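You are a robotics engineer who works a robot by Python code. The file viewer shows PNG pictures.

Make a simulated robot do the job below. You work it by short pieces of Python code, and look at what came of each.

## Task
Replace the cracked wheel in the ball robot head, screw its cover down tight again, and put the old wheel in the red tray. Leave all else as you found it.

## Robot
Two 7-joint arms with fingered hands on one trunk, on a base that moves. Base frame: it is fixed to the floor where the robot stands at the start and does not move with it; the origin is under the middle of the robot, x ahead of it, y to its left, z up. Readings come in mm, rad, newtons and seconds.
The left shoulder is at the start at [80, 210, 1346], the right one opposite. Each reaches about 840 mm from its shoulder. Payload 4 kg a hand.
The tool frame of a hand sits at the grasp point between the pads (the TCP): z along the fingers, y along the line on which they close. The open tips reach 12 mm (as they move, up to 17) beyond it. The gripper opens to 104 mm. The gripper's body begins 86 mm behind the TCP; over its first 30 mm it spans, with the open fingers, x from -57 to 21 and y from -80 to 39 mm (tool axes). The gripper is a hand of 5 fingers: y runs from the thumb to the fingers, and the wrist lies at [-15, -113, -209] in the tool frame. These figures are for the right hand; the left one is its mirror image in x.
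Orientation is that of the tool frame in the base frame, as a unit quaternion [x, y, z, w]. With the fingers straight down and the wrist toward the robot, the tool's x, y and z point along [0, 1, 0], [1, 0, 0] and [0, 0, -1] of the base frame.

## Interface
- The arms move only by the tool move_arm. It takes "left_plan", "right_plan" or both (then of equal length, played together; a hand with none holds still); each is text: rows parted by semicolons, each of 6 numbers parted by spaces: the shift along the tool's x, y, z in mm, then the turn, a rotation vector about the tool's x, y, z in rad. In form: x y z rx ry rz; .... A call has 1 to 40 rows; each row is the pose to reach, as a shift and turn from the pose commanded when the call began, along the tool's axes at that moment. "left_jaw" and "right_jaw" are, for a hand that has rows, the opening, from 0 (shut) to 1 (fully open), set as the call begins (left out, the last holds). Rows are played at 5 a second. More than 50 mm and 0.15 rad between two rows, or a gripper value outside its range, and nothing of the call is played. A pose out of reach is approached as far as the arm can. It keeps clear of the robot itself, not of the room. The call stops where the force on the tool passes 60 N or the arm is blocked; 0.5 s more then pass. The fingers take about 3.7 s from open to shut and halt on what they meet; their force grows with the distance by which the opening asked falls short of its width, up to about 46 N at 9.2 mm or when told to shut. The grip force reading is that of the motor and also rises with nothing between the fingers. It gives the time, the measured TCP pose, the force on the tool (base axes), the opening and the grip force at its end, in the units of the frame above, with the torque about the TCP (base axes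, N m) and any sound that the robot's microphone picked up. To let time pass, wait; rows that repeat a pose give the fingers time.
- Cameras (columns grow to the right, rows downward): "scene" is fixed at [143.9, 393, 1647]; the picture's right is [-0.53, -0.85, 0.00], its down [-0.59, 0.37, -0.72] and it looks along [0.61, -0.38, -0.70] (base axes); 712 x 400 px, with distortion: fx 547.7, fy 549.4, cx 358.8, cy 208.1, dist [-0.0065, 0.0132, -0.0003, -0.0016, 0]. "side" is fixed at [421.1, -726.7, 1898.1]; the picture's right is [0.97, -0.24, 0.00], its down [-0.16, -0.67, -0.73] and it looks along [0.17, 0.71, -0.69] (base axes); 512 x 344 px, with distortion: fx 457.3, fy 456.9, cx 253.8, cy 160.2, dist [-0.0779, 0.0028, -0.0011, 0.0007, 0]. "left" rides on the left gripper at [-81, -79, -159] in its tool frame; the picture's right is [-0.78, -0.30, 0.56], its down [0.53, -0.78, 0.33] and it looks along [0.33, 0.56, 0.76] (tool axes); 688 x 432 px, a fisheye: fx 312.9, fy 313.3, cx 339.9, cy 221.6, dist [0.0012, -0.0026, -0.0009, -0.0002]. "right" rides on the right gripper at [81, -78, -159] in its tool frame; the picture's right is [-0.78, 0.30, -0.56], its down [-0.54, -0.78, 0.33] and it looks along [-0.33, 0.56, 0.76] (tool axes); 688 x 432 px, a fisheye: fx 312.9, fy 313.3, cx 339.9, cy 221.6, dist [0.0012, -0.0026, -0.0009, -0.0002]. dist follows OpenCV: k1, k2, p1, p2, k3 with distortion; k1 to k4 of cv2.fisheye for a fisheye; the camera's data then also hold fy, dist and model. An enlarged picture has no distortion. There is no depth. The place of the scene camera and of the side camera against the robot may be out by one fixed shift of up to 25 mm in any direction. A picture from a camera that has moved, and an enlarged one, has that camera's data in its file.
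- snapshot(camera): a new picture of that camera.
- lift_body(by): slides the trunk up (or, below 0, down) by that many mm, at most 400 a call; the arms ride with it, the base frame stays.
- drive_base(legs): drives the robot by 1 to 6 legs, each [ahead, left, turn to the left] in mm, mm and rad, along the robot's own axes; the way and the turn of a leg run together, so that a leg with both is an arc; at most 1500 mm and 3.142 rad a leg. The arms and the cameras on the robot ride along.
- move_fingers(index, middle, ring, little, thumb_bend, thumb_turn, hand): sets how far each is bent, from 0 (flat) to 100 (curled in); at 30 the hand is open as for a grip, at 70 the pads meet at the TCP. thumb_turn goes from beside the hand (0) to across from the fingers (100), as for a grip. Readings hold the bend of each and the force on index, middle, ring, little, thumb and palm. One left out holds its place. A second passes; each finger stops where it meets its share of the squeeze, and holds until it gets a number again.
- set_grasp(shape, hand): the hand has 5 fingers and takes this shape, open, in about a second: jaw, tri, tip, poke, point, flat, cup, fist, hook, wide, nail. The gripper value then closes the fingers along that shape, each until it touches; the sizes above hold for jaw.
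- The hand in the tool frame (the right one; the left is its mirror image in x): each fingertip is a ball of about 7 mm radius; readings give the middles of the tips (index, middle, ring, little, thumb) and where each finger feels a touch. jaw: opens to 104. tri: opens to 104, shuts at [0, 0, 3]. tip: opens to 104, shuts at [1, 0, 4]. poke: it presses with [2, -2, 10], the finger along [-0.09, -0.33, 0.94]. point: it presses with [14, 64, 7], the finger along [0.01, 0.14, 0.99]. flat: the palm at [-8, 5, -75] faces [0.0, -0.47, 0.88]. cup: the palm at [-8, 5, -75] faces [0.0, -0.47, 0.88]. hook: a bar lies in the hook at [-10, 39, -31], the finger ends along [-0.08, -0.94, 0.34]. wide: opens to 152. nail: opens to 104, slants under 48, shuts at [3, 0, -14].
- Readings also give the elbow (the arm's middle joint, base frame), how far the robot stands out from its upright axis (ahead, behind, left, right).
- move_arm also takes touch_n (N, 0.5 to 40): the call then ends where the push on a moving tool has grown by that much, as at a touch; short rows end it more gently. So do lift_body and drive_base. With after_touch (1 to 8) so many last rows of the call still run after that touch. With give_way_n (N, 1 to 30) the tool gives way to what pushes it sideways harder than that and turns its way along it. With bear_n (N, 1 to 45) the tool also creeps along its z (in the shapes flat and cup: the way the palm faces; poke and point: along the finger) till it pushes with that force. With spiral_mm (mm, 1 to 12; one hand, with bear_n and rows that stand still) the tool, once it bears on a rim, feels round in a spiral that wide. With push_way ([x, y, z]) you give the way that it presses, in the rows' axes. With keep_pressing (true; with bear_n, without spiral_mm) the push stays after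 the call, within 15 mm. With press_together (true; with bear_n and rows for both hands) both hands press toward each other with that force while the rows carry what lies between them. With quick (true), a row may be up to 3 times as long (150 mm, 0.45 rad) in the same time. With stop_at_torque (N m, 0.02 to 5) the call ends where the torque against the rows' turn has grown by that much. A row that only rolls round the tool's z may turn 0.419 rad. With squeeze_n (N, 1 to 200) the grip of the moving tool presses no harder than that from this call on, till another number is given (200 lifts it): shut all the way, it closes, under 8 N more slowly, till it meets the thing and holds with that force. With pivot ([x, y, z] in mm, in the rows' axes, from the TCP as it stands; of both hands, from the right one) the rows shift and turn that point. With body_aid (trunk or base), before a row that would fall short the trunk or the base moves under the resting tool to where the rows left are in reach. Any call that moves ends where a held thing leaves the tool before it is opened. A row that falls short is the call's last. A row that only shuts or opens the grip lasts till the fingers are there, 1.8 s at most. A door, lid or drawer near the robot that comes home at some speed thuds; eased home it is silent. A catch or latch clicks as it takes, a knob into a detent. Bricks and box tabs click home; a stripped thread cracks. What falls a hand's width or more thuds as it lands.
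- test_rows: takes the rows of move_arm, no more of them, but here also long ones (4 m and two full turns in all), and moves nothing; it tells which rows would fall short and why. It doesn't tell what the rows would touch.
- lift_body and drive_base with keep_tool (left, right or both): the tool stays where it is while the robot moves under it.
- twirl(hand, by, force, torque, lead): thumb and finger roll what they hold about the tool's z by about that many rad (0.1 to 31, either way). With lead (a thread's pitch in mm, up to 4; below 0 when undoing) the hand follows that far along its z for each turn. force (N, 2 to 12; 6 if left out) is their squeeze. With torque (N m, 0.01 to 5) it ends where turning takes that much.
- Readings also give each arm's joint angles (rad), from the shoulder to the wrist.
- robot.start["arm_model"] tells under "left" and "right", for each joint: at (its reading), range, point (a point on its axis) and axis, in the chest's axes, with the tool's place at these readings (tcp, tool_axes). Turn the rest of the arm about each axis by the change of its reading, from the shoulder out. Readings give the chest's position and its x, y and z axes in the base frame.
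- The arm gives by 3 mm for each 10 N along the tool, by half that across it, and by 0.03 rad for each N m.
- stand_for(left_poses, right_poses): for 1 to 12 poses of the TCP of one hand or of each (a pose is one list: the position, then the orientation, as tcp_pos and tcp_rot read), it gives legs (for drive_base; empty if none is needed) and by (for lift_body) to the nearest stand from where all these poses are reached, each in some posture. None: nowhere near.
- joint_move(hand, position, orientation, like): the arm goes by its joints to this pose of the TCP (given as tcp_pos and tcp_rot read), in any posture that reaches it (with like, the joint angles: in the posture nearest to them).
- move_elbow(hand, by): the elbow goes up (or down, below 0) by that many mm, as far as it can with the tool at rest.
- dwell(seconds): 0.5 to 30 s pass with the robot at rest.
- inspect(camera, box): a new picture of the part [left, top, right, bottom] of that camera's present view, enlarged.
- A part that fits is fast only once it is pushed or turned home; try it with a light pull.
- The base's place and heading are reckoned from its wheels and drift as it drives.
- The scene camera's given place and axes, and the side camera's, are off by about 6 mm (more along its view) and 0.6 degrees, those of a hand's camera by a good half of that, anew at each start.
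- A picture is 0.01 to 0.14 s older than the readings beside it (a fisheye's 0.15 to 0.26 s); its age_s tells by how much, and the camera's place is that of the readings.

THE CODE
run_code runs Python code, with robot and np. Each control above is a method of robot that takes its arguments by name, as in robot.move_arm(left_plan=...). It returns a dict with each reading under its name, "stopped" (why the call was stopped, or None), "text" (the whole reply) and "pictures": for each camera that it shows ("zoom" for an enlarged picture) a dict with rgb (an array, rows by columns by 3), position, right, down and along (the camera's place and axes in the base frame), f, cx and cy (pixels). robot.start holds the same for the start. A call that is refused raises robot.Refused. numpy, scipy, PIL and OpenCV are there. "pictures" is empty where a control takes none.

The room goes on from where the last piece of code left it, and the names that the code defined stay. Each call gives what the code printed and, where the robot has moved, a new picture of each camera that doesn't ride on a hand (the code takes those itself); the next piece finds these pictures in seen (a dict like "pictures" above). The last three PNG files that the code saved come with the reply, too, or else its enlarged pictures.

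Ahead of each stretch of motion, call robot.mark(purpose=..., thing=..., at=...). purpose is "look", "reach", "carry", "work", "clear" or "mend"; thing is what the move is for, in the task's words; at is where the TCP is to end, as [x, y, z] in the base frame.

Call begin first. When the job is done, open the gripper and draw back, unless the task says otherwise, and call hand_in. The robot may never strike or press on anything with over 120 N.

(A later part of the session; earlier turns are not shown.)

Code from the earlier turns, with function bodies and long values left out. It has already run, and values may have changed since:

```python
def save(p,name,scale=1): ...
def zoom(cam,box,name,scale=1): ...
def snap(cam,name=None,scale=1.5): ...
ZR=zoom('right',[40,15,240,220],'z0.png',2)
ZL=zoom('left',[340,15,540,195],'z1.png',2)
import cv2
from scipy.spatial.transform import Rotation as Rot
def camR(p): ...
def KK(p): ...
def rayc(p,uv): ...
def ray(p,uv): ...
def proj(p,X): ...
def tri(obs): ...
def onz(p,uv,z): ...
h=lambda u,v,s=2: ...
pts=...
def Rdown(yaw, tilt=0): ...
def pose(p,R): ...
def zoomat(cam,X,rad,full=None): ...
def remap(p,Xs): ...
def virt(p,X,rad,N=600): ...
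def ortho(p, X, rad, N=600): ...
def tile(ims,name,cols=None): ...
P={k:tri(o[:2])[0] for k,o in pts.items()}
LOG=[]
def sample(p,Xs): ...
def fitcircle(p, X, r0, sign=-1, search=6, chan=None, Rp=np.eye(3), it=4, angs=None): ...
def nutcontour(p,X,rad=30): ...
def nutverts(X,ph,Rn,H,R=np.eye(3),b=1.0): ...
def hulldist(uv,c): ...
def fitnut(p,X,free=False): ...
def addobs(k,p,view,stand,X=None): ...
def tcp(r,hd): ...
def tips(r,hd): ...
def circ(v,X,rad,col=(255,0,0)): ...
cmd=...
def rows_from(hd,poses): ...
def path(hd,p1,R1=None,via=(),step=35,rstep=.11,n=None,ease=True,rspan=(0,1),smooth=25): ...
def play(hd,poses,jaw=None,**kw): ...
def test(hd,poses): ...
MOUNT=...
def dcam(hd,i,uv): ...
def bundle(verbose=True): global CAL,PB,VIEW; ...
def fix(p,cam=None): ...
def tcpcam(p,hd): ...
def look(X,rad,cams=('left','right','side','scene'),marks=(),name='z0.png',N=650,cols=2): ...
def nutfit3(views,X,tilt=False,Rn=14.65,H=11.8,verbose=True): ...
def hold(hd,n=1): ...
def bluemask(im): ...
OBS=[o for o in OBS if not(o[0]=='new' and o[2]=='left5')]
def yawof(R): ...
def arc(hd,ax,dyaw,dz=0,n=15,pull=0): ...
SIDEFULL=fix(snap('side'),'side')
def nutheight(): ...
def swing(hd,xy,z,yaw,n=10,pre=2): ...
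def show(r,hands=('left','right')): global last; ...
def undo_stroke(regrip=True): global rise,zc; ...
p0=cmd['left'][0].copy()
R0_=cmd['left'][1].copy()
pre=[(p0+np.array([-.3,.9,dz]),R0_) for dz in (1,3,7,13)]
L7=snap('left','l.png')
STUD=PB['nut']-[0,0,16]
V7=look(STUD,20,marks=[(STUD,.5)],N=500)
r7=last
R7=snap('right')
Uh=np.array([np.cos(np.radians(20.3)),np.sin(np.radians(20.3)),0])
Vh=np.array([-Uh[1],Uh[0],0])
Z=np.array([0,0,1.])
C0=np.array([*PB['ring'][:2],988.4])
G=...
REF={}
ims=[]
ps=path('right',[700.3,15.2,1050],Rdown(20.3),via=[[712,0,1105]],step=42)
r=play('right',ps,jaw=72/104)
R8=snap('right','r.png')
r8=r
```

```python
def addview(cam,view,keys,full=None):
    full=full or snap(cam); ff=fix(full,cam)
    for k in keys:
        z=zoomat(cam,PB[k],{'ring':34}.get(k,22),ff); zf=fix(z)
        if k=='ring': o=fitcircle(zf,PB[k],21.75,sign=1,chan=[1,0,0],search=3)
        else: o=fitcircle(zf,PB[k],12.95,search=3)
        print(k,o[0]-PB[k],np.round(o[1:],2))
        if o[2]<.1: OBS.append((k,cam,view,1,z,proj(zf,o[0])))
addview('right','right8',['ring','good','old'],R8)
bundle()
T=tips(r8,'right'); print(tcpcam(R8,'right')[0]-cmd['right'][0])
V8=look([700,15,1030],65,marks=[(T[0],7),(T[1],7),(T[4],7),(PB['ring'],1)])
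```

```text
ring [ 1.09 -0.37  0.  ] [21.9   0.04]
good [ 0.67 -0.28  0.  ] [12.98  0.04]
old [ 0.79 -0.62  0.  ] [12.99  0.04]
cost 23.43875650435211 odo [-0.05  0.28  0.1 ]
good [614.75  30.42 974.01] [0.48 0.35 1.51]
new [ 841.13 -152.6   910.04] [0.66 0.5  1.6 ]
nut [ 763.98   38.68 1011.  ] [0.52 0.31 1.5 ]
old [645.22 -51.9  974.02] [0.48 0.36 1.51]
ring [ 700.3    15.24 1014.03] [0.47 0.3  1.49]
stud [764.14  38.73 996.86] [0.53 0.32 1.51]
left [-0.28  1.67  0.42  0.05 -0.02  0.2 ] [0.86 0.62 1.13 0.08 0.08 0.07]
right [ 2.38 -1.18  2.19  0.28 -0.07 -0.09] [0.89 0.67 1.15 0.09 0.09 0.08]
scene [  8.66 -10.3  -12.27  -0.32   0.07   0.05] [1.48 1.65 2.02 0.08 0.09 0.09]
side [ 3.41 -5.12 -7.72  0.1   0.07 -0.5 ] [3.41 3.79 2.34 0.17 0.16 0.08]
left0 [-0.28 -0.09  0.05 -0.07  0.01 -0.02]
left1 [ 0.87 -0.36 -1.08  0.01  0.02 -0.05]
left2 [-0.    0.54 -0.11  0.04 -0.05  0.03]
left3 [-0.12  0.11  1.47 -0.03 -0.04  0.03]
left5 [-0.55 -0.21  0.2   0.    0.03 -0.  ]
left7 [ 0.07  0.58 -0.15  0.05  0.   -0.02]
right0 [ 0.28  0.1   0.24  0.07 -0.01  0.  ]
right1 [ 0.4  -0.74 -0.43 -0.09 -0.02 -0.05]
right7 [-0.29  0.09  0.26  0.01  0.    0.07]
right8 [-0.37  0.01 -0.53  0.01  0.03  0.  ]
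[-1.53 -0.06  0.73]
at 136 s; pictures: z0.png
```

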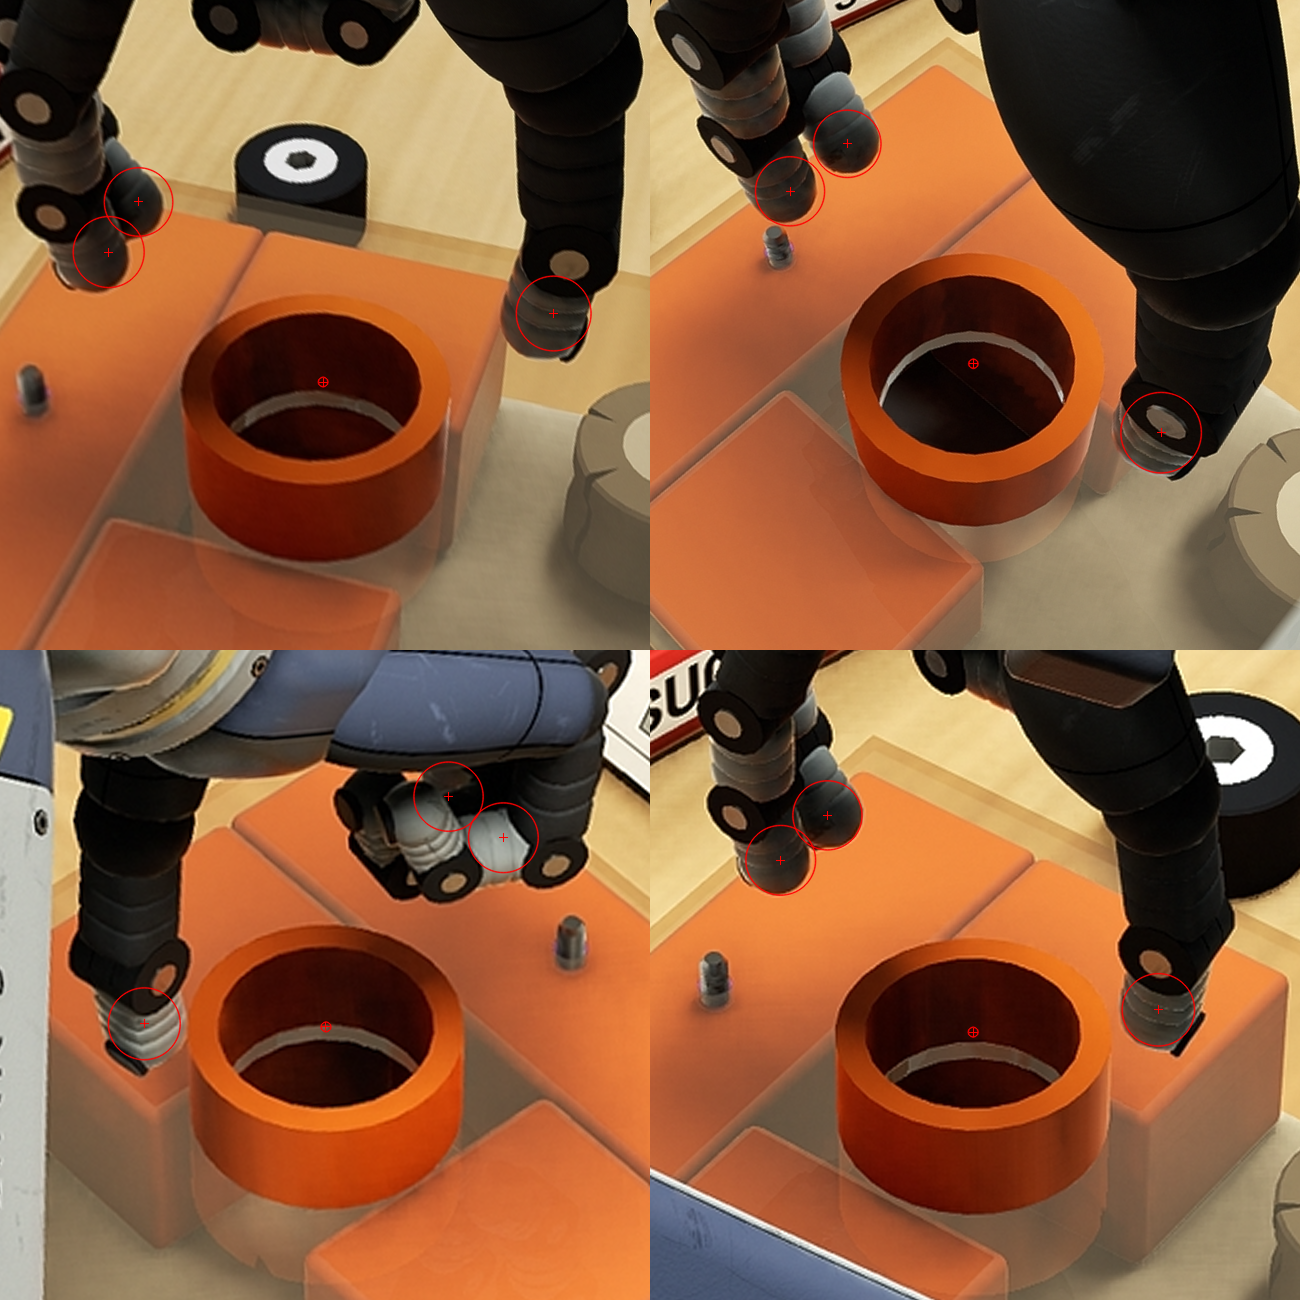

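```python
r=play('right',path('right',[702.0,14.7,1005.5],step=16))
r=play('right',hold('right',2),jaw=0,squeeze_n=16); print(r['right_fingertips'],r.get('right_touch'))
COV=[cmd['right'][0].copy(),cmd['right'][1].copy()]
def covercheck(name='z1.png',sel=None,dz=0):
    ims=[];sel=sel or [('pinL','left'),('pinR','left'),('BL','left'),('pinR','scene'),('pinR','side')]
    for k,c in sel:
        v0=REF[k,c,'v']; ims.append(v0['rgb'])
    for k,c in sel:
        full=fix(snap(c),c); z=fix(zoomat(c,G[k],22,full)); z0=REF[k,c,'v']['src']
        for a in ('position','right','down','along'): z[a]=z0[a]
        ims.append(virt(z,G[k],15,240)['rgb'])
    tile(ims,name,len(sel))
covercheck()
R9=snap('right','r.png'); r9=r
V9=look([700,15,1005],65,marks=[(PB['ring'],1)],N=500)
```

```text
t 137.4 right pos [ 700.7   15.1 1006.2] yaw 20.4 z [-0.003, -0.0] F [0.0, -0.4, 0.0] T [0.03, -0.01, -0.02] w 72.9 g 0.1 ff [0.0, 0.0, 0.0, 0.0, 0.1, 0.0] 
  meas-cmd [-1.3  0.4  0.7] [-0.03  0.16  0.06]
t 139.5 right pos [ 700.8   15.2 1006.2] yaw 20.2 z [-0.002, 0.001] F [0.31, 0.35, -0.11] T [0.0, -0.02, -0.03] w 46.7 g 15.7 ff [7.6, 8.2, 0.0, 0.1, 15.2, 0.1] 
  meas-cmd [-1.2  0.5  0.7] [ 0.07  0.09 -0.1 ]
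[[9.4, 30.2, 4.3], [-9.5, 30.4, 4.7], [-25.2, -8.4, -61.6], [-35.9, -7.7, -67.2], [1.3, -33.2, 2.5]] [[8.9, 24.6, 3.7], [-7.9, 26.3, 3.9], None, None, [-0.8, -29.0, 2.8]]
at 140 s; pictures: scene, side, z1.png, r.png, z0.png
```

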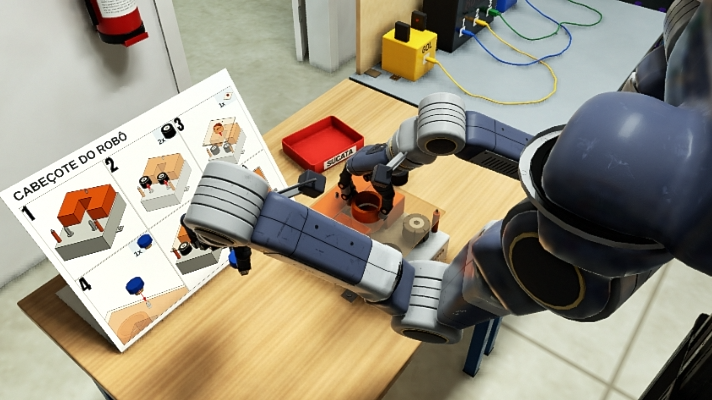

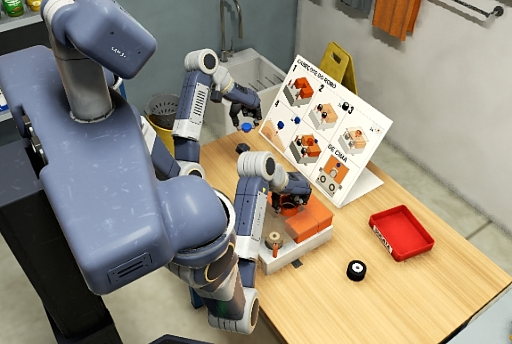

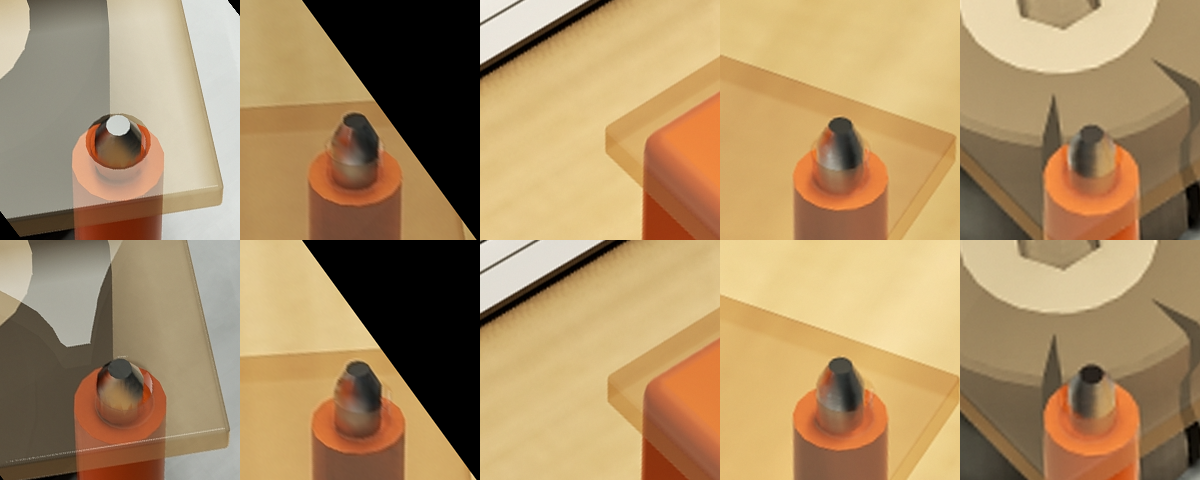

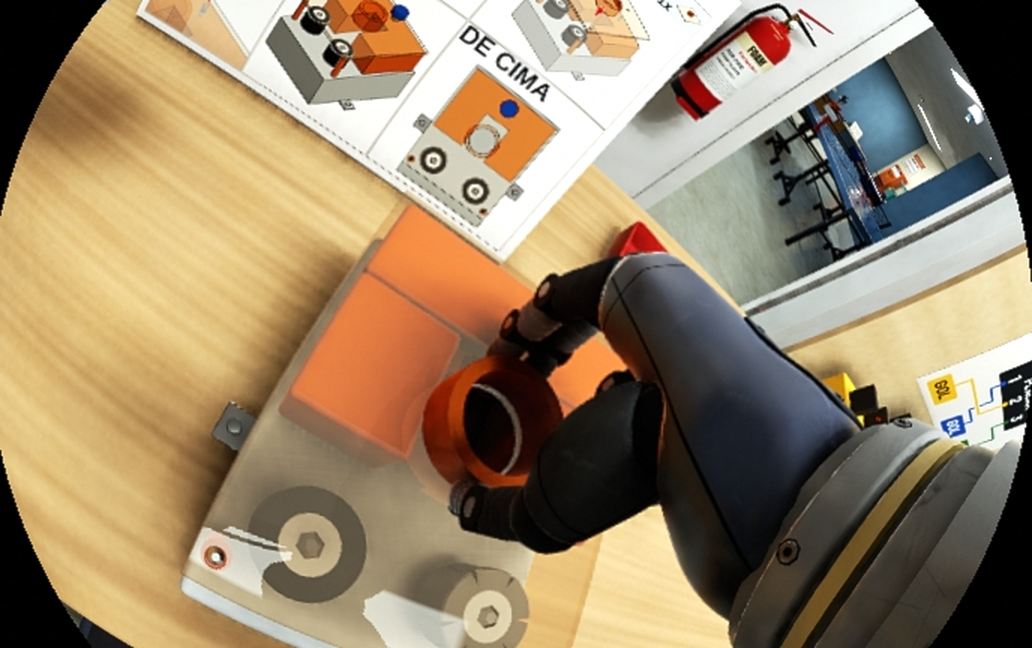

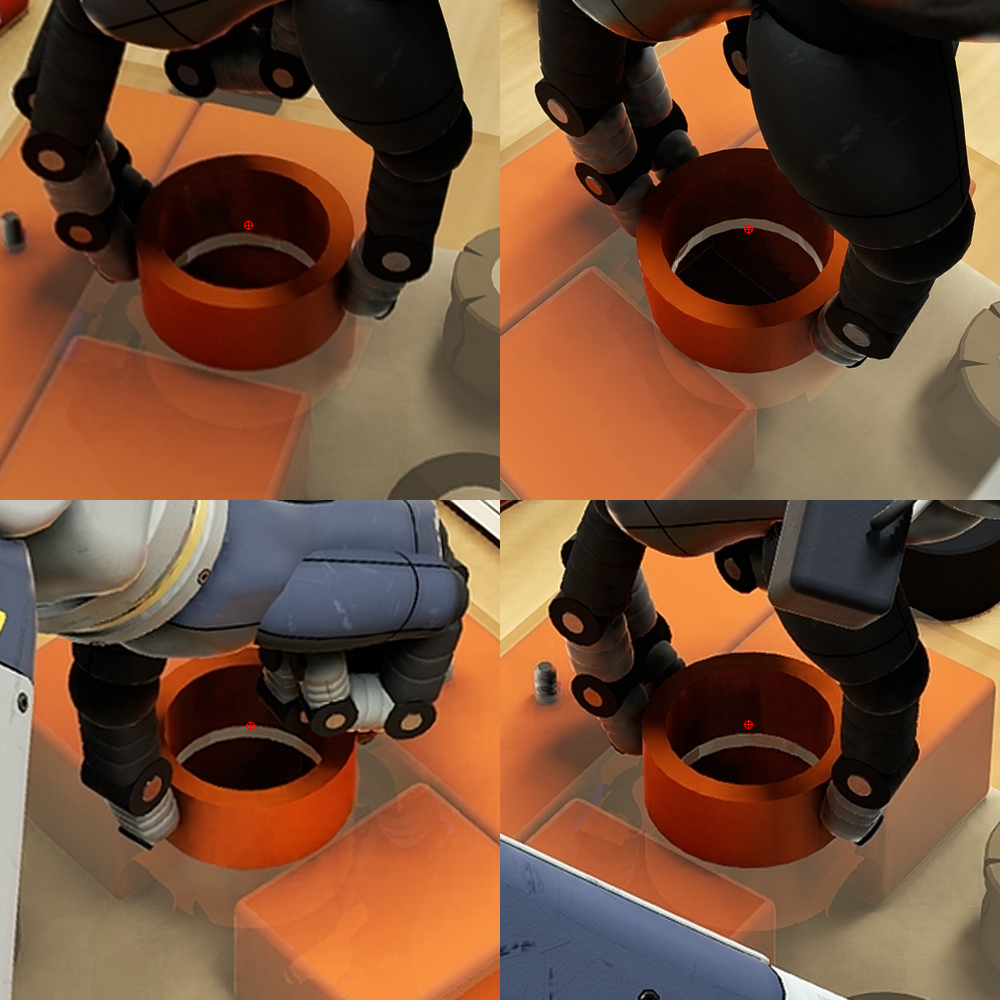

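```python
ff=fix(R9,'right')
for k in ('pinL','BL','FL'):
    z=zoomat('right',G[k]-[0,0,4],22,ff); REF[k,'right']=z; REF[k,'right','v']=virt(fix(z),G[k],15,240)
REF['ring','right']=V9['right']['raw']
addview('right','right9',['good','old'],R9)
robot.mark(purpose='carry',thing='cover',at=[738,-277,902])
p0=cmd['right'][0].copy()
r=play('right',[(p0+[.3,.1,dz],cmd['right'][1]) for dz in (1,3,6,10,16,22)],touch_n=10)
print(r['right_fingertips'])
V10=look([690,10,1005],125,N=650)
```

```text
good [1.06 0.46 0.  ] [12.84  0.04]
old [0.78 1.01 0.  ] [12.85  0.04]
t 141.3 right pos [ 701.3   16.8 1030. ] yaw 20.4 z [-0.002, 0.001] F [0.7, -0.2, -2.4] T [0.03, -0.03, 0.0] w 46.2 g 16.2 ff [7.5, 8.1, 0.1, 0.1, 15.0, 0.0] 
  meas-cmd [-1.   2.   2.5] [0.07 0.09 0.06]
[[9.1, 29.3, 4.1], [-9.5, 30.4, 4.7], [-25.0, -5.2, -64.9], [-36.5, -6.3, -69.9], [-0.4, -33.5, 2.9]]
at 141 s; pictures: scene, side, z0.png
```

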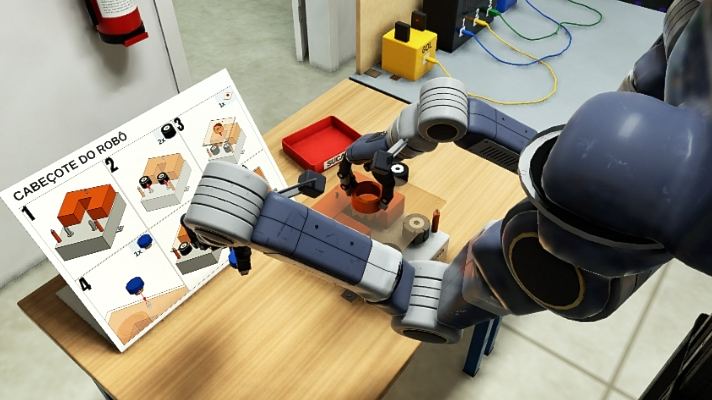

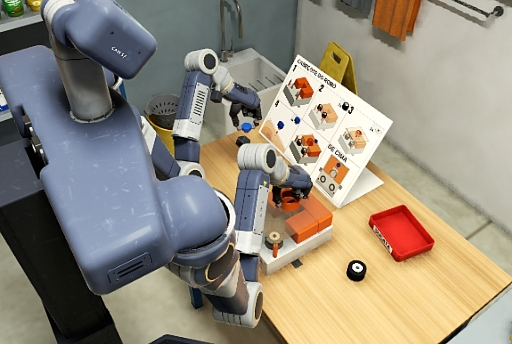

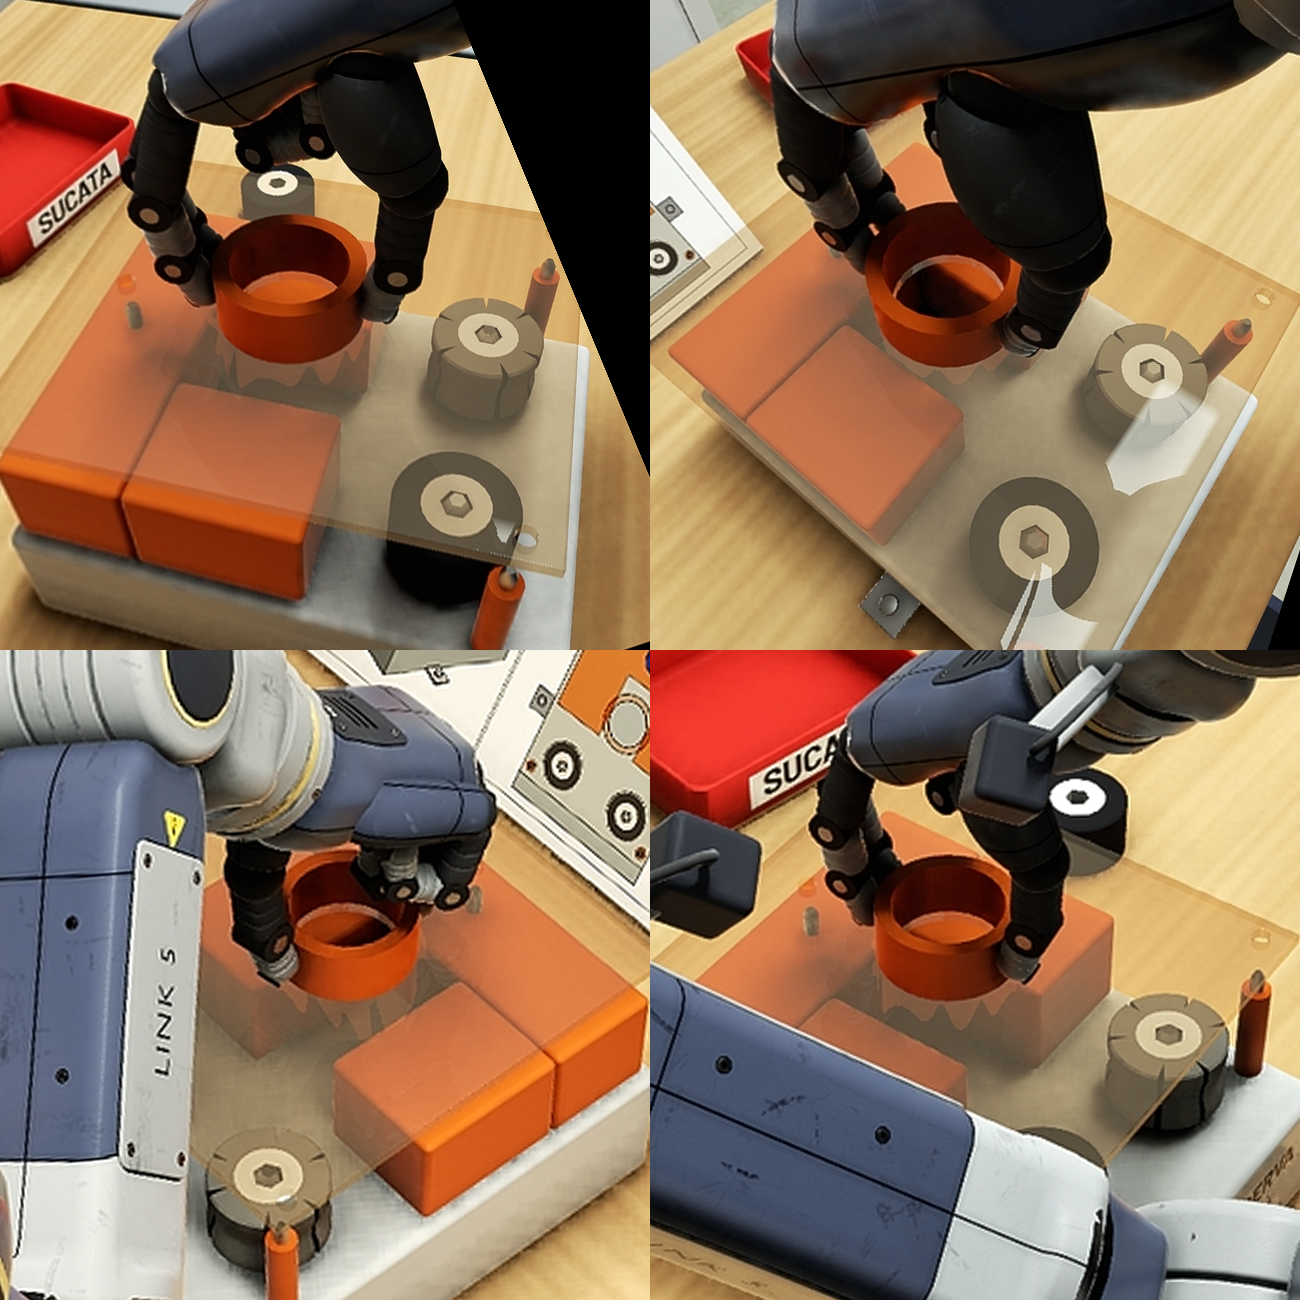

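```python
for k in ('baseFR','baseFL','trayFL','trayFR','trayBL','trayBR'):
    print(k,tri([(fix(ZR,'right'),pts[k][0][1]),(fix(ZL,'left'),pts[k][1][1])]))
def uv2(u,v,z): return u*Uh+v*Vh+z*Z
CP=uv2(598,-520,0); print(CP)
ps=path('right',CP+914*Z,via=[uv2(655,-260,1042),uv2(600,-515,1030)],step=40,smooth=40)
print(np.array([[p@Uh,p@Vh,p[2]] for p,R in ps])); test('right',ps)
```

```text
baseFR (array([ 615.98, -106.61,  875.33]), array([0.54, 0.54]))
baseFL (array([555.51,  49.4 , 881.15]), array([1.07, 1.07]))
trayFL (array([937.65,  -4.55, 914.62]), array([2.7, 2.7]))
trayFR (array([ 956.37, -146.14,  919.29]), array([1.94, 1.94]))
trayBL (array([1053.64,   11.15,  912.99]), array([1.09, 1.09]))
trayBR (array([1075.38, -132.39,  913.5 ]), array([0.56, 0.56]))
[ 741.26 -280.23    0.  ]
[[ 659.98 -243.36 1033.12]
 [ 654.76 -263.21 1038.73]
 [ 648.74 -289.19 1040.35]
 [ 642.07 -319.97 1039.18]
 [ 634.73 -353.98 1037.58]
 [ 626.94 -390.1  1035.88]
 [ 618.92 -427.27 1034.13]
 [ 610.91 -464.42 1032.35]
 [ 603.63 -498.06 1028.12]
 [ 599.98 -514.3  1008.38]
 [ 599.12 -517.19  978.39]
 [ 598.64 -518.4   951.19]
 [ 598.26 -519.34  929.36]
 [ 598.   -520.    914.  ]]
every row is in reach
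right fingertips at the last pose, as now bent (base frame): [[764.0, -261.0, 911.0], [771.0, -277.0, 911.0], [744.0, -304.0, 980.0], [747.0, -316.0, 985.0], [709.0, -290.0, 912.0]]
at 141 s; pictures: scene, side
```

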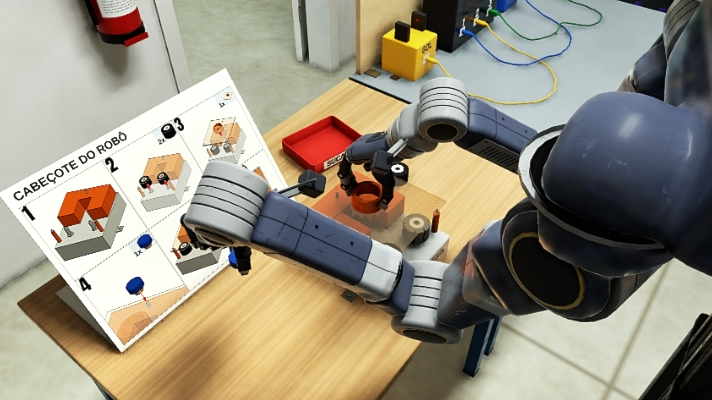

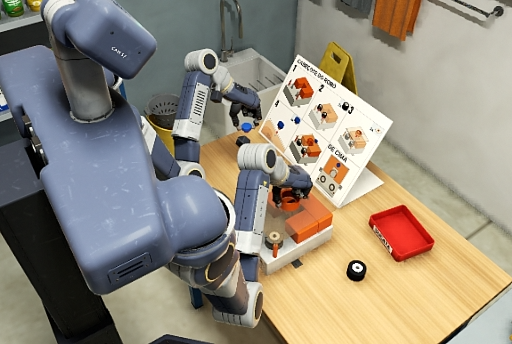

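```python
Rr=cmd['right'][1]
ps=ps+[(CP+z*Z,Rr) for z in (907,903.5,902)]
r=play('right',ps)
for i in range(5):
    if r['right_force'][2]>-0.3 or r['stopped']: break
    r=play('right',[(cmd['right'][0]-1.5*Z,Rr)])
print(cmd['right'][0],r['right_elbow'])
R11=snap('right','r.png'); r11=r
```

```text
t 145.1 right pos [ 740.2 -278.8  904.1] yaw 20.4 z [-0.002, 0.001] F [-0.7, 0.3, -1.7] T [0.01, -0.01, 0.03] w 46.0 g 15.8 ff [7.7, 8.1, 0.1, 0.0, 15.1, 0.0] 
  meas-cmd [-1.06  1.43  2.1 ] [0.07 0.09 0.06]
t 146.1 right pos [ 740.3 -277.2  902.5] yaw 20.4 z [-0.002, 0.001] F [-0.2, -0.1, -2.1] T [0.01, 0.01, -0.01] w 45.7 g 15.6 ff [7.3, 7.7, 0.1, 0.1, 14.4, 0.1] 
  meas-cmd [-0.96  3.03  2.  ] [0.07 0.09 0.06]
t 146.7 right pos [ 740.4 -277.1  902.2] yaw 20.4 z [-0.002, 0.001] F [-0.9, 0.2, 1.3] T [0.0, -0.04, -0.03] w 45.3 g 16.0 ff [7.6, 7.8, 0.0, 0.0, 15.7, 0.0] 
  meas-cmd [-0.86  3.13  3.2 ] [0.07 0.09 0.06]
[ 741.26 -280.23  899.  ] [343.5, -313.1, 1060.3]
at 147 s; pictures: scene, side, r.png
```

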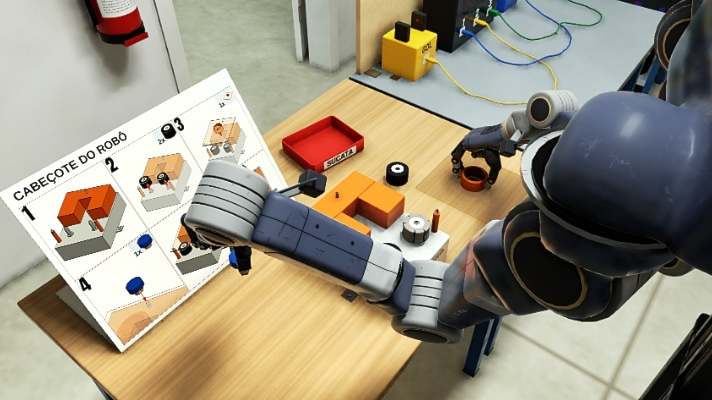

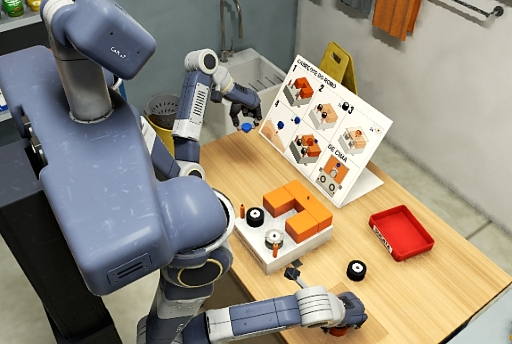

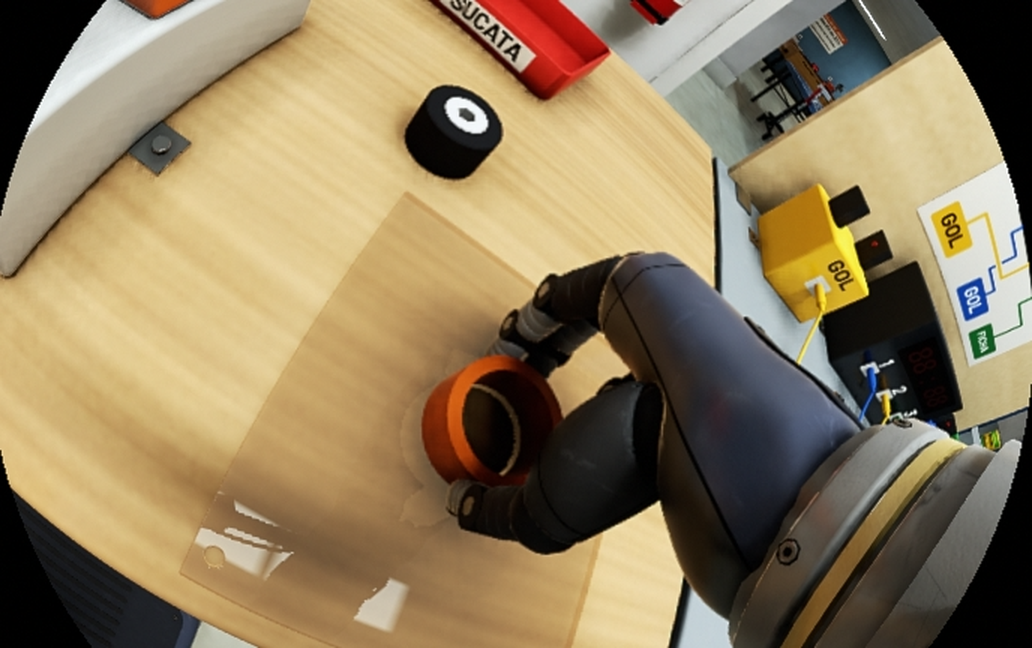

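```python
COVDOWN=[cmd['right'][0].copy(),Rr.copy()]
addview('right','right11',['new'],R11)
REF['ringdown']=zoomat('right',CP+910*Z,45,fix(R11,'right'))
X=np.array([*PB['old'][:2],985.7]); ims=[]
for c in ('left','side','scene'):
    z=fix(zoomat(c,X,110,fix(snap(c),c))); im=ortho(z,X,100,600)
    cv2.circle(im,(300,300),int(23.5*3),(255,0,0),1); cv2.circle(im,(300,300),int(55*3),(0,0,255),1); ims.append(im)
ims.append(virt(fix(zoomat('side',PB['old'],60,SIDEFULL)),PB['old']-10*Z,50,600)['rgb'])
tile(ims,'z0.png',2)
```

```text
new [-1.07 -1.32  0.  ] [12.88  0.04]
at 147 s; pictures: z0.png
```

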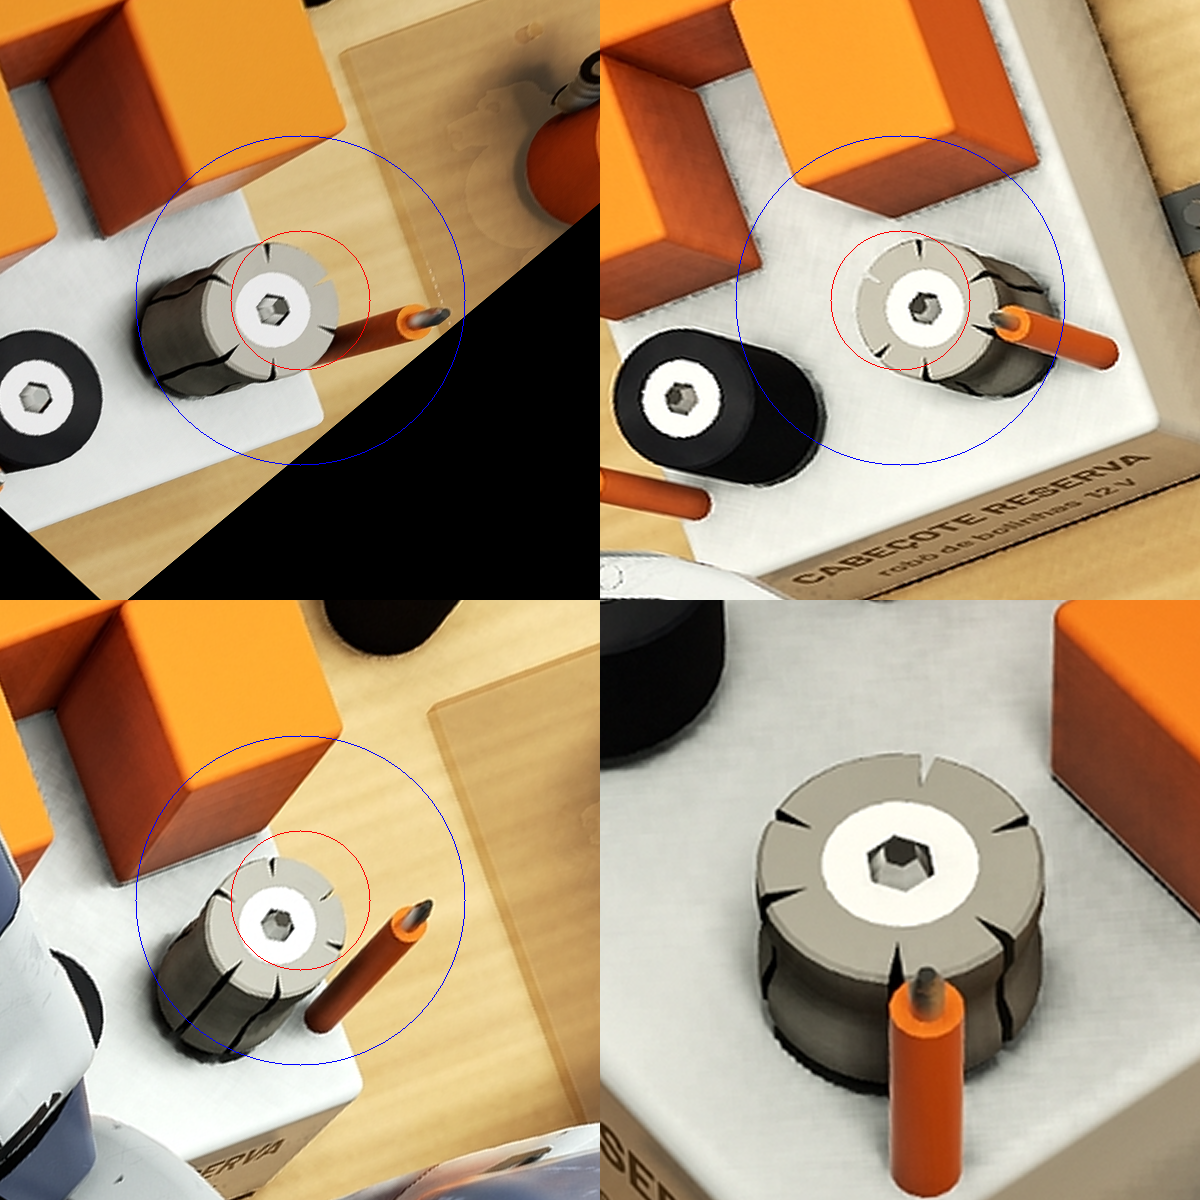

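```python
bundle(False); print({k:v for k,v in PB.items()})
print(tcpcam(R11,'right')[0]-cmd['right'][0])
OFFR=np.array([-1.0,2.0,2.0])
W=PB['old'].copy()
def chain(hd,*segs):
    keep=[cmd[hd][0].copy(),cmd[hd][1].copy()]; out=[]
    for s in segs:
        ps=s() if callable(s) else s; out+=ps; cmd[hd]=[ps[-1][0].copy(),ps[-1][1].copy()]
    cmd[hd]=keep; return out
tgt=np.array([W[0],W[1],1016])-OFFR
ps=chain('right',hold('right',3),lambda:path('right',tgt,Rdown(113),via=[CP+1010*Z,[660,-100,1030]],step=40,rstep=.14,rspan=(.13,.97),smooth=40))
print(len(ps)); print(np.array([[*p,yawof(R)] for p,R in ps]))
test('right',ps+[(tgt-48*Z,Rdown(113))])
```

```text
{'good': array([614.81,  30.47, 973.57]), 'new': array([ 841.42, -152.97,  909.5 ]), 'nut': array([ 764.21,   38.65, 1010.6 ]), 'old': array([645.26, -51.95, 973.57]), 'ring': array([ 700.44,   15.24, 1013.63]), 'stud': array([764.38,  38.69, 996.43])}
[-1.03 -0.46  2.83]
21
[[ 741.26 -280.23  899.     20.3 ]
 [ 741.26 -280.23  899.     20.3 ]
 [ 741.26 -280.23  899.     20.3 ]
 [ 741.26 -280.23  908.94   20.3 ]
 [ 741.26 -280.23  922.43   20.3 ]
 [ 741.26 -280.23  939.04   20.3 ]
 [ 741.25 -280.21  958.29   24.12]
 [ 741.03 -279.71  979.3    30.7 ]
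 [ 739.21 -275.68  998.59   37.83]
 [ 733.17 -262.28 1009.92   45.37]
 [ 723.54 -240.92 1014.25   53.18]
 [ 712.97 -217.48 1016.96   61.13]
 [ 702.36 -193.95 1019.58   69.08]
 [ 691.93 -170.81 1022.14   76.89]
 [ 681.86 -148.48 1024.61   84.43]
 [ 672.42 -127.36 1026.72   91.56]
 [ 664.15 -107.85 1027.29   98.14]
 [ 657.64  -90.34 1025.07  104.05]
 [ 652.73  -75.25 1021.07  109.14]
 [ 648.98  -62.98 1017.08  113.  ]
 [ 646.26  -53.95 1014.    113.  ]]
every row is in reach
right fingertips at the last pose, as now bent (base frame): [[625.0, -30.0, 963.0], [641.0, -22.0, 963.0], [670.0, -48.0, 1033.0], [681.0, -43.0, 1038.0], [657.0, -84.0, 964.0]]
at 147 s; pictures: scene, side
```

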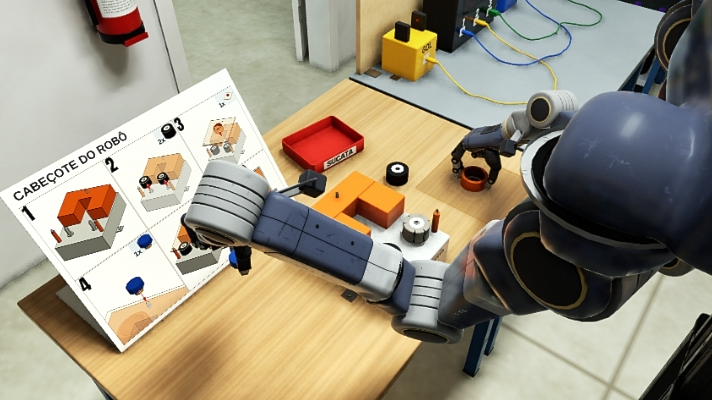

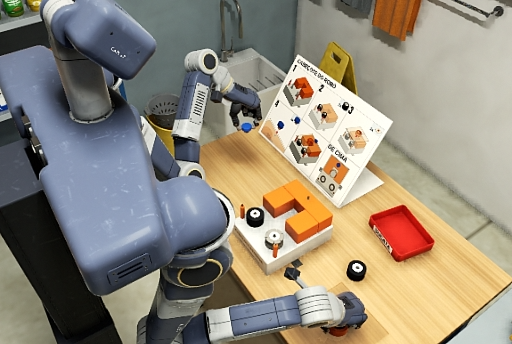

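```python
robot.mark(purpose='clear',thing='cover',at=[741,-280,960])
r=play('right',hold('right',1),jaw=64/104)
if r['right_gripper_width']>60 and max(r['right_finger forces'])<1:
    robot.mark(purpose='reach',thing='cracked wheel',at=[645,-52,966])
    r=play('right',ps[3:]); print(r['right_joint angles'],r['right_elbow'],r['right_fingertips'])
    r12=r; R12=snap('right','r.png'); print(tcpcam(R12,'right')[0]-cmd['right'][0])
    addview('right','right12',['old','good'],R12); bundle()
    T=tips(r,'right')
    V12=look([645,-52,990],65,marks=[(T[0],7),(T[1],7),(T[4],7),(PB['old'],1)])
```

```text
t 148.2 right pos [ 739.9 -279.2  900. ] yaw 20.4 z [-0.002, 0.001] F [0.18, 0.2, 0.77] T [0.04, -0.02, 0.0] w 64.6 g 0.0 ff [0.0, 0.0, 0.0, 0.1, 0.1, 0.1] 
  meas-cmd [-1.36  1.03  1.  ] [0.07 0.09 0.06]
t 152.3 right pos [ 643.3  -51.2 1013.9] yaw 113.3 z [-0.001, -0.004] F [0.2, 0.0, -0.4] T [-0.04, 0.01, 0.02] w 64.6 g 0.1 ff [0.0, 0.0, 0.0, 0.1, 0.0, 0.0] 
  meas-cmd [-2.96  2.75 -0.1 ] [-0.25  0.07  0.32]
[-0.044, 0.295, -0.162, 1.819, 0.728, -1.897, -1.1] [492.7, -290.6, 1055.1] [[9.4, 39.0, 4.1], [-8.7, 38.5, 3.5], [-25.4, -7.0, -55.7], [-35.9, -7.4, -60.6], [0.3, -40.8, 3.2]]
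[-0.93  1.18  2.  ]
old [-1.33  2.37  0.  ] [12.94  0.04]
good [-1.96  2.08  0.  ] [12.94  0.04]
cost 33.58345287105638 odo [0.01 0.58 0.09]
good [614.14  30.62 973.72] [0.37 0.29 1.46]
new [ 840.68 -152.79  909.62] [0.51 0.38 1.52]
nut [ 763.51   38.79 1010.68] [0.41 0.27 1.46]
old [644.59 -51.73 973.75] [0.36 0.28 1.46]
ring [ 699.76   15.39 1013.74] [0.36 0.25 1.44]
stud [763.68  38.83 996.52] [0.42 0.28 1.46]
left [-0.05  2.31  0.24  0.09  0.01  0.22] [0.85 0.58 1.11 0.07 0.07 0.07]
right [ 1.63 -0.7   1.27  0.26  0.04 -0.04] [0.86 0.62 1.11 0.08 0.08 0.07]
scene [  8.06  -9.51 -12.95  -0.31   0.11   0.06] [1.45 1.59 1.81 0.08 0.08 0.09]
side [ 2.14 -7.24 -8.59  0.    0.1  -0.47] [3.35 3.73 1.93 0.17 0.16 0.07]
left0 [-0.34  0.09  0.08 -0.06  0.02 -0.03]
left1 [ 0.83  0.05 -1.02  0.02  0.02 -0.05]
left2 [-0.03  0.48 -0.08  0.04 -0.06  0.02]
left3 [-0.13  0.04  1.47 -0.03 -0.04  0.02]
left5 [-1.03 -0.56  0.21 -0.01  0.05 -0.01]
left7 [ 0.12  0.78 -0.13  0.07  0.   -0.  ]
right0 [ 0.34 -0.07  0.05  0.07  0.03  0.01]
right1 [ 0.53 -0.74 -0.54 -0.09 -0.04 -0.05]
right11 [ 0.02  0.51  0.29  0.03 -0.02  0.03]
right12 [ 0.5  -0.78 -0.28 -0.02 -0.01 -0.13]
right7 [-0.17  0.09  0.15  0.01 -0.01  0.07]
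right8 [-0.08  0.19 -0.8   0.03  0.02  0.03]
right9 [-0.55 -0.06  0.53 -0.03  0.02  0.03]
at 152 s; pictures: scene, side, r.png, z0.png
```

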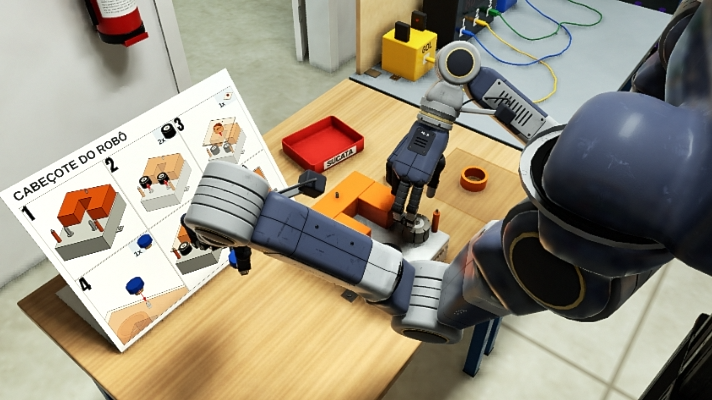

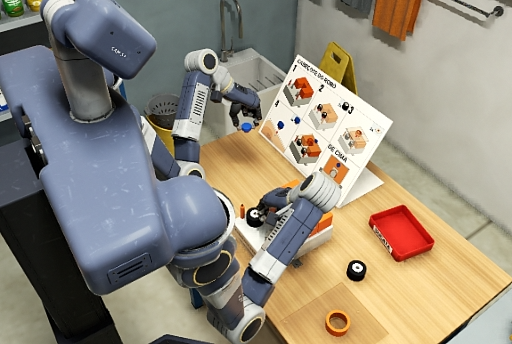

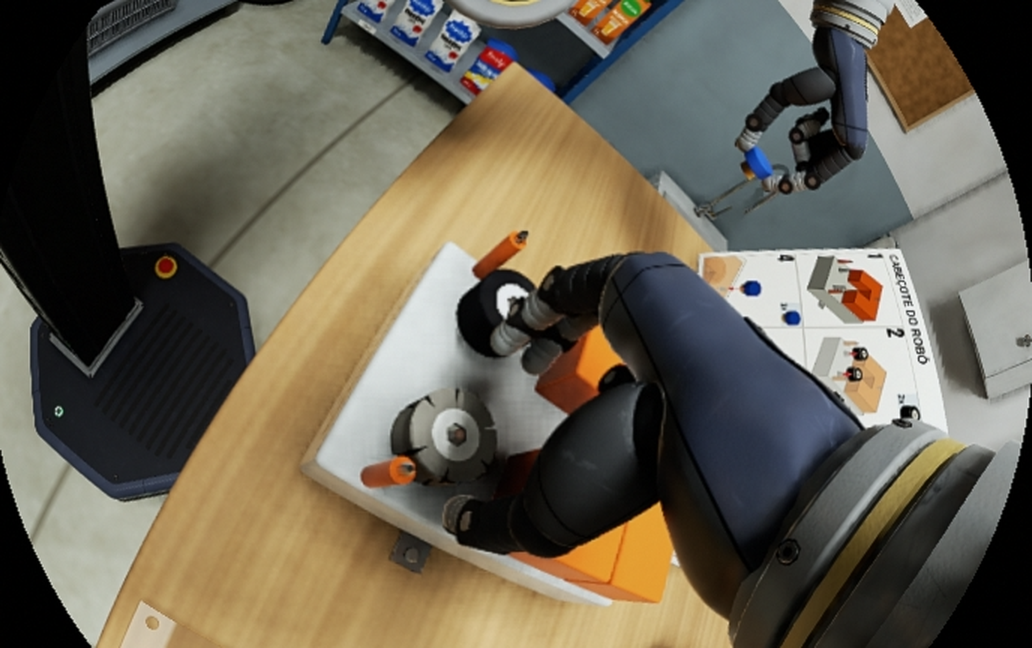

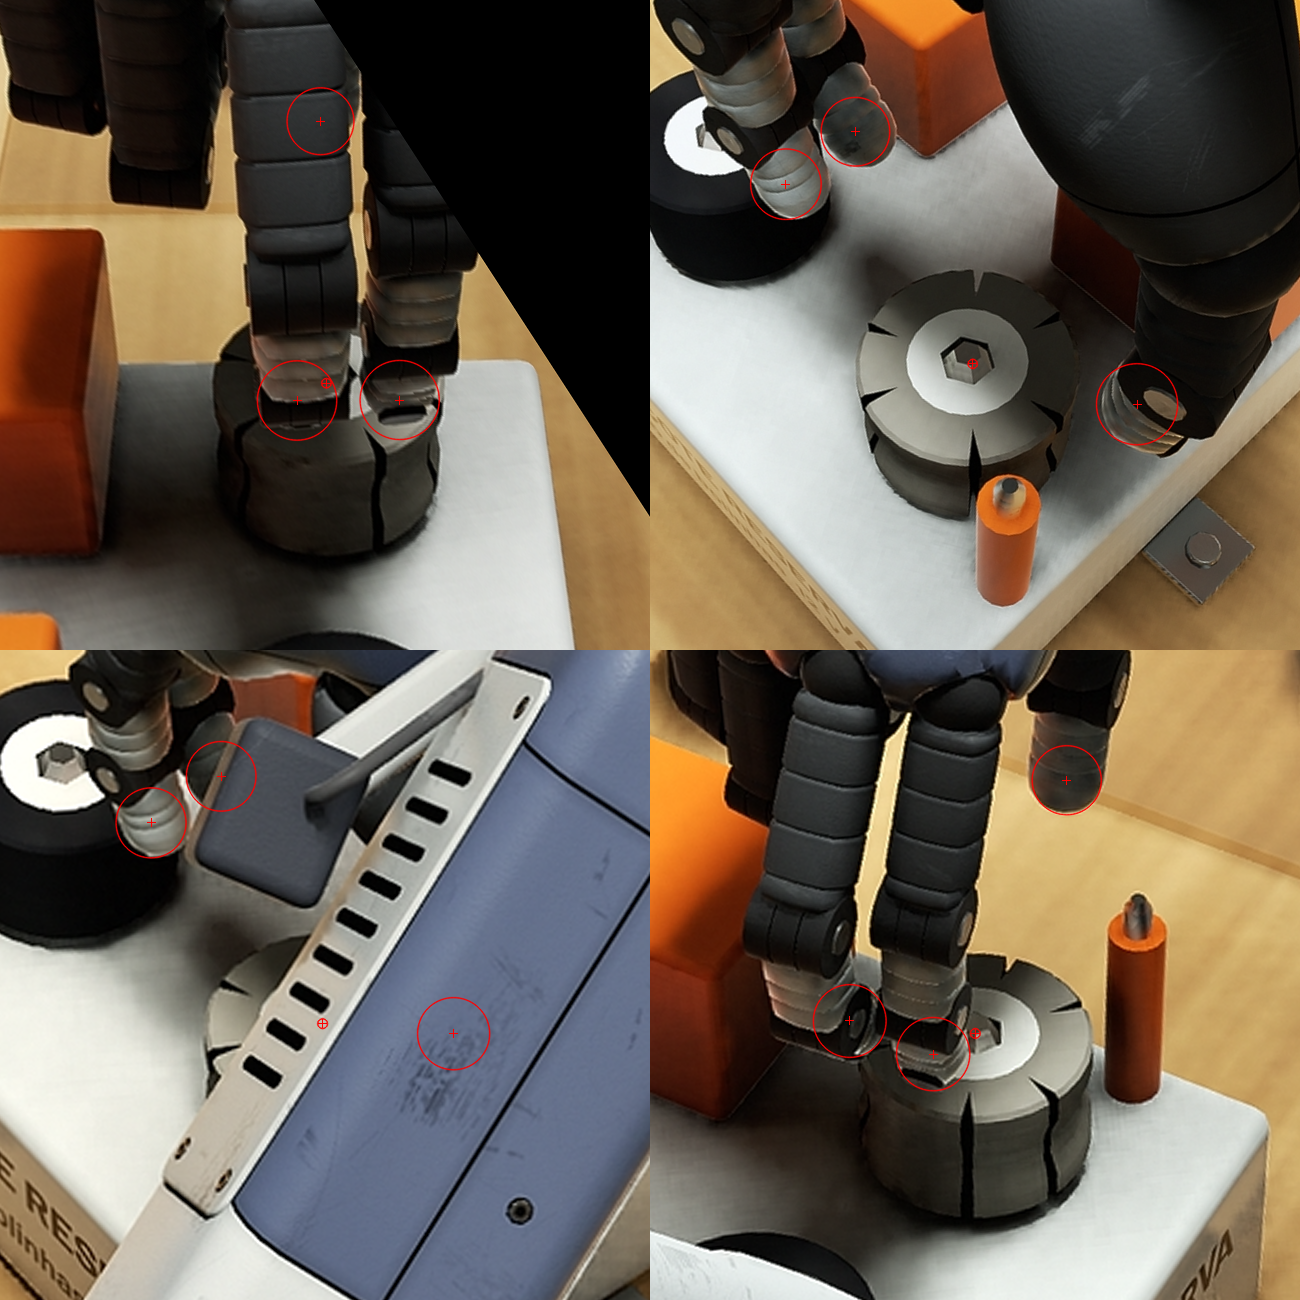

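```python
def incmd(p,hd,pose_=None):
    pp,RR=pose_ or cmd[hd]; m,Rm=MOUNT[hd]; q=dict(p); q['position']=pp+RR@m; q['right'],q['down'],q['along']=(RR@Rm).T
    return fix(q,hd)
def hubpos(pc,X,r0=12.93,search=4,**kw):
    Xc,rr,e=fitcircle(pc,X,r0,search=search,**kw); o=pc['position']; return o+(Xc-o)*r0/rr,e
def intool(X,hd,pose_=None):
    pp,RR=pose_ or cmd[hd]; return RR.T@(X-pp)
# radii from bundle-adjusted views
for k,c,v,st,p,uv in OBS:
    if c in('left','right') and st==1 and k in('old','good','new','ring'):
        q=fix(p,c); q['position']=q['position']+VIEW[v][:3]
        X=onz(q,uv,PB[k][2]); o=fitcircle(q,X,21.75,sign=1,chan=[.5,.5,0],search=0) if k=='ring' else fitcircle(q,X,12.93,search=0); print(k,v,round(o[1],3),end='; ')
print()
Xr,e=hubpos(incmd(REF['ring','right'],'right',COV),PB['ring'],21.8,sign=1,chan=[1,0,0],angs=np.arange(20,220,2)); print('ring in tool',intool(Xr,'right',COV),e)
z=zoomat('right',PB['old'],22,fix(R12,'right')); Xw,e=hubpos(incmd(z,'right'),PB['old']); print('wheel in cmd',Xw,intool(Xw,'right'),e)
```

```text
old left1 12.958; new left1 13.012; good left1 12.952; ring left1 21.848; new right1 12.973; old left2 12.972; new left2 12.963; ring left2 21.829; old left3 12.945; new left3 12.951; ring left3 21.808; old left5 12.958; ring left5 21.827; good left5 12.944; old left7 13.0; ring left7 21.833; good left7 12.969; new right7 12.957; ring right8 21.843; good right8 12.937; old right8 12.957; good right9 12.909; old right9 12.921; new right11 12.98; old right12 12.919; good right12 12.923; 
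ring in tool [ 0.38 -0.44 -7.09] 0.0403986736949129
wheel in cmd [644.96 -51.7  972.13] [ 0.31  2.58 41.87] 0.03960517378038109
at 152 s; pictures: 340_zoom.png
```

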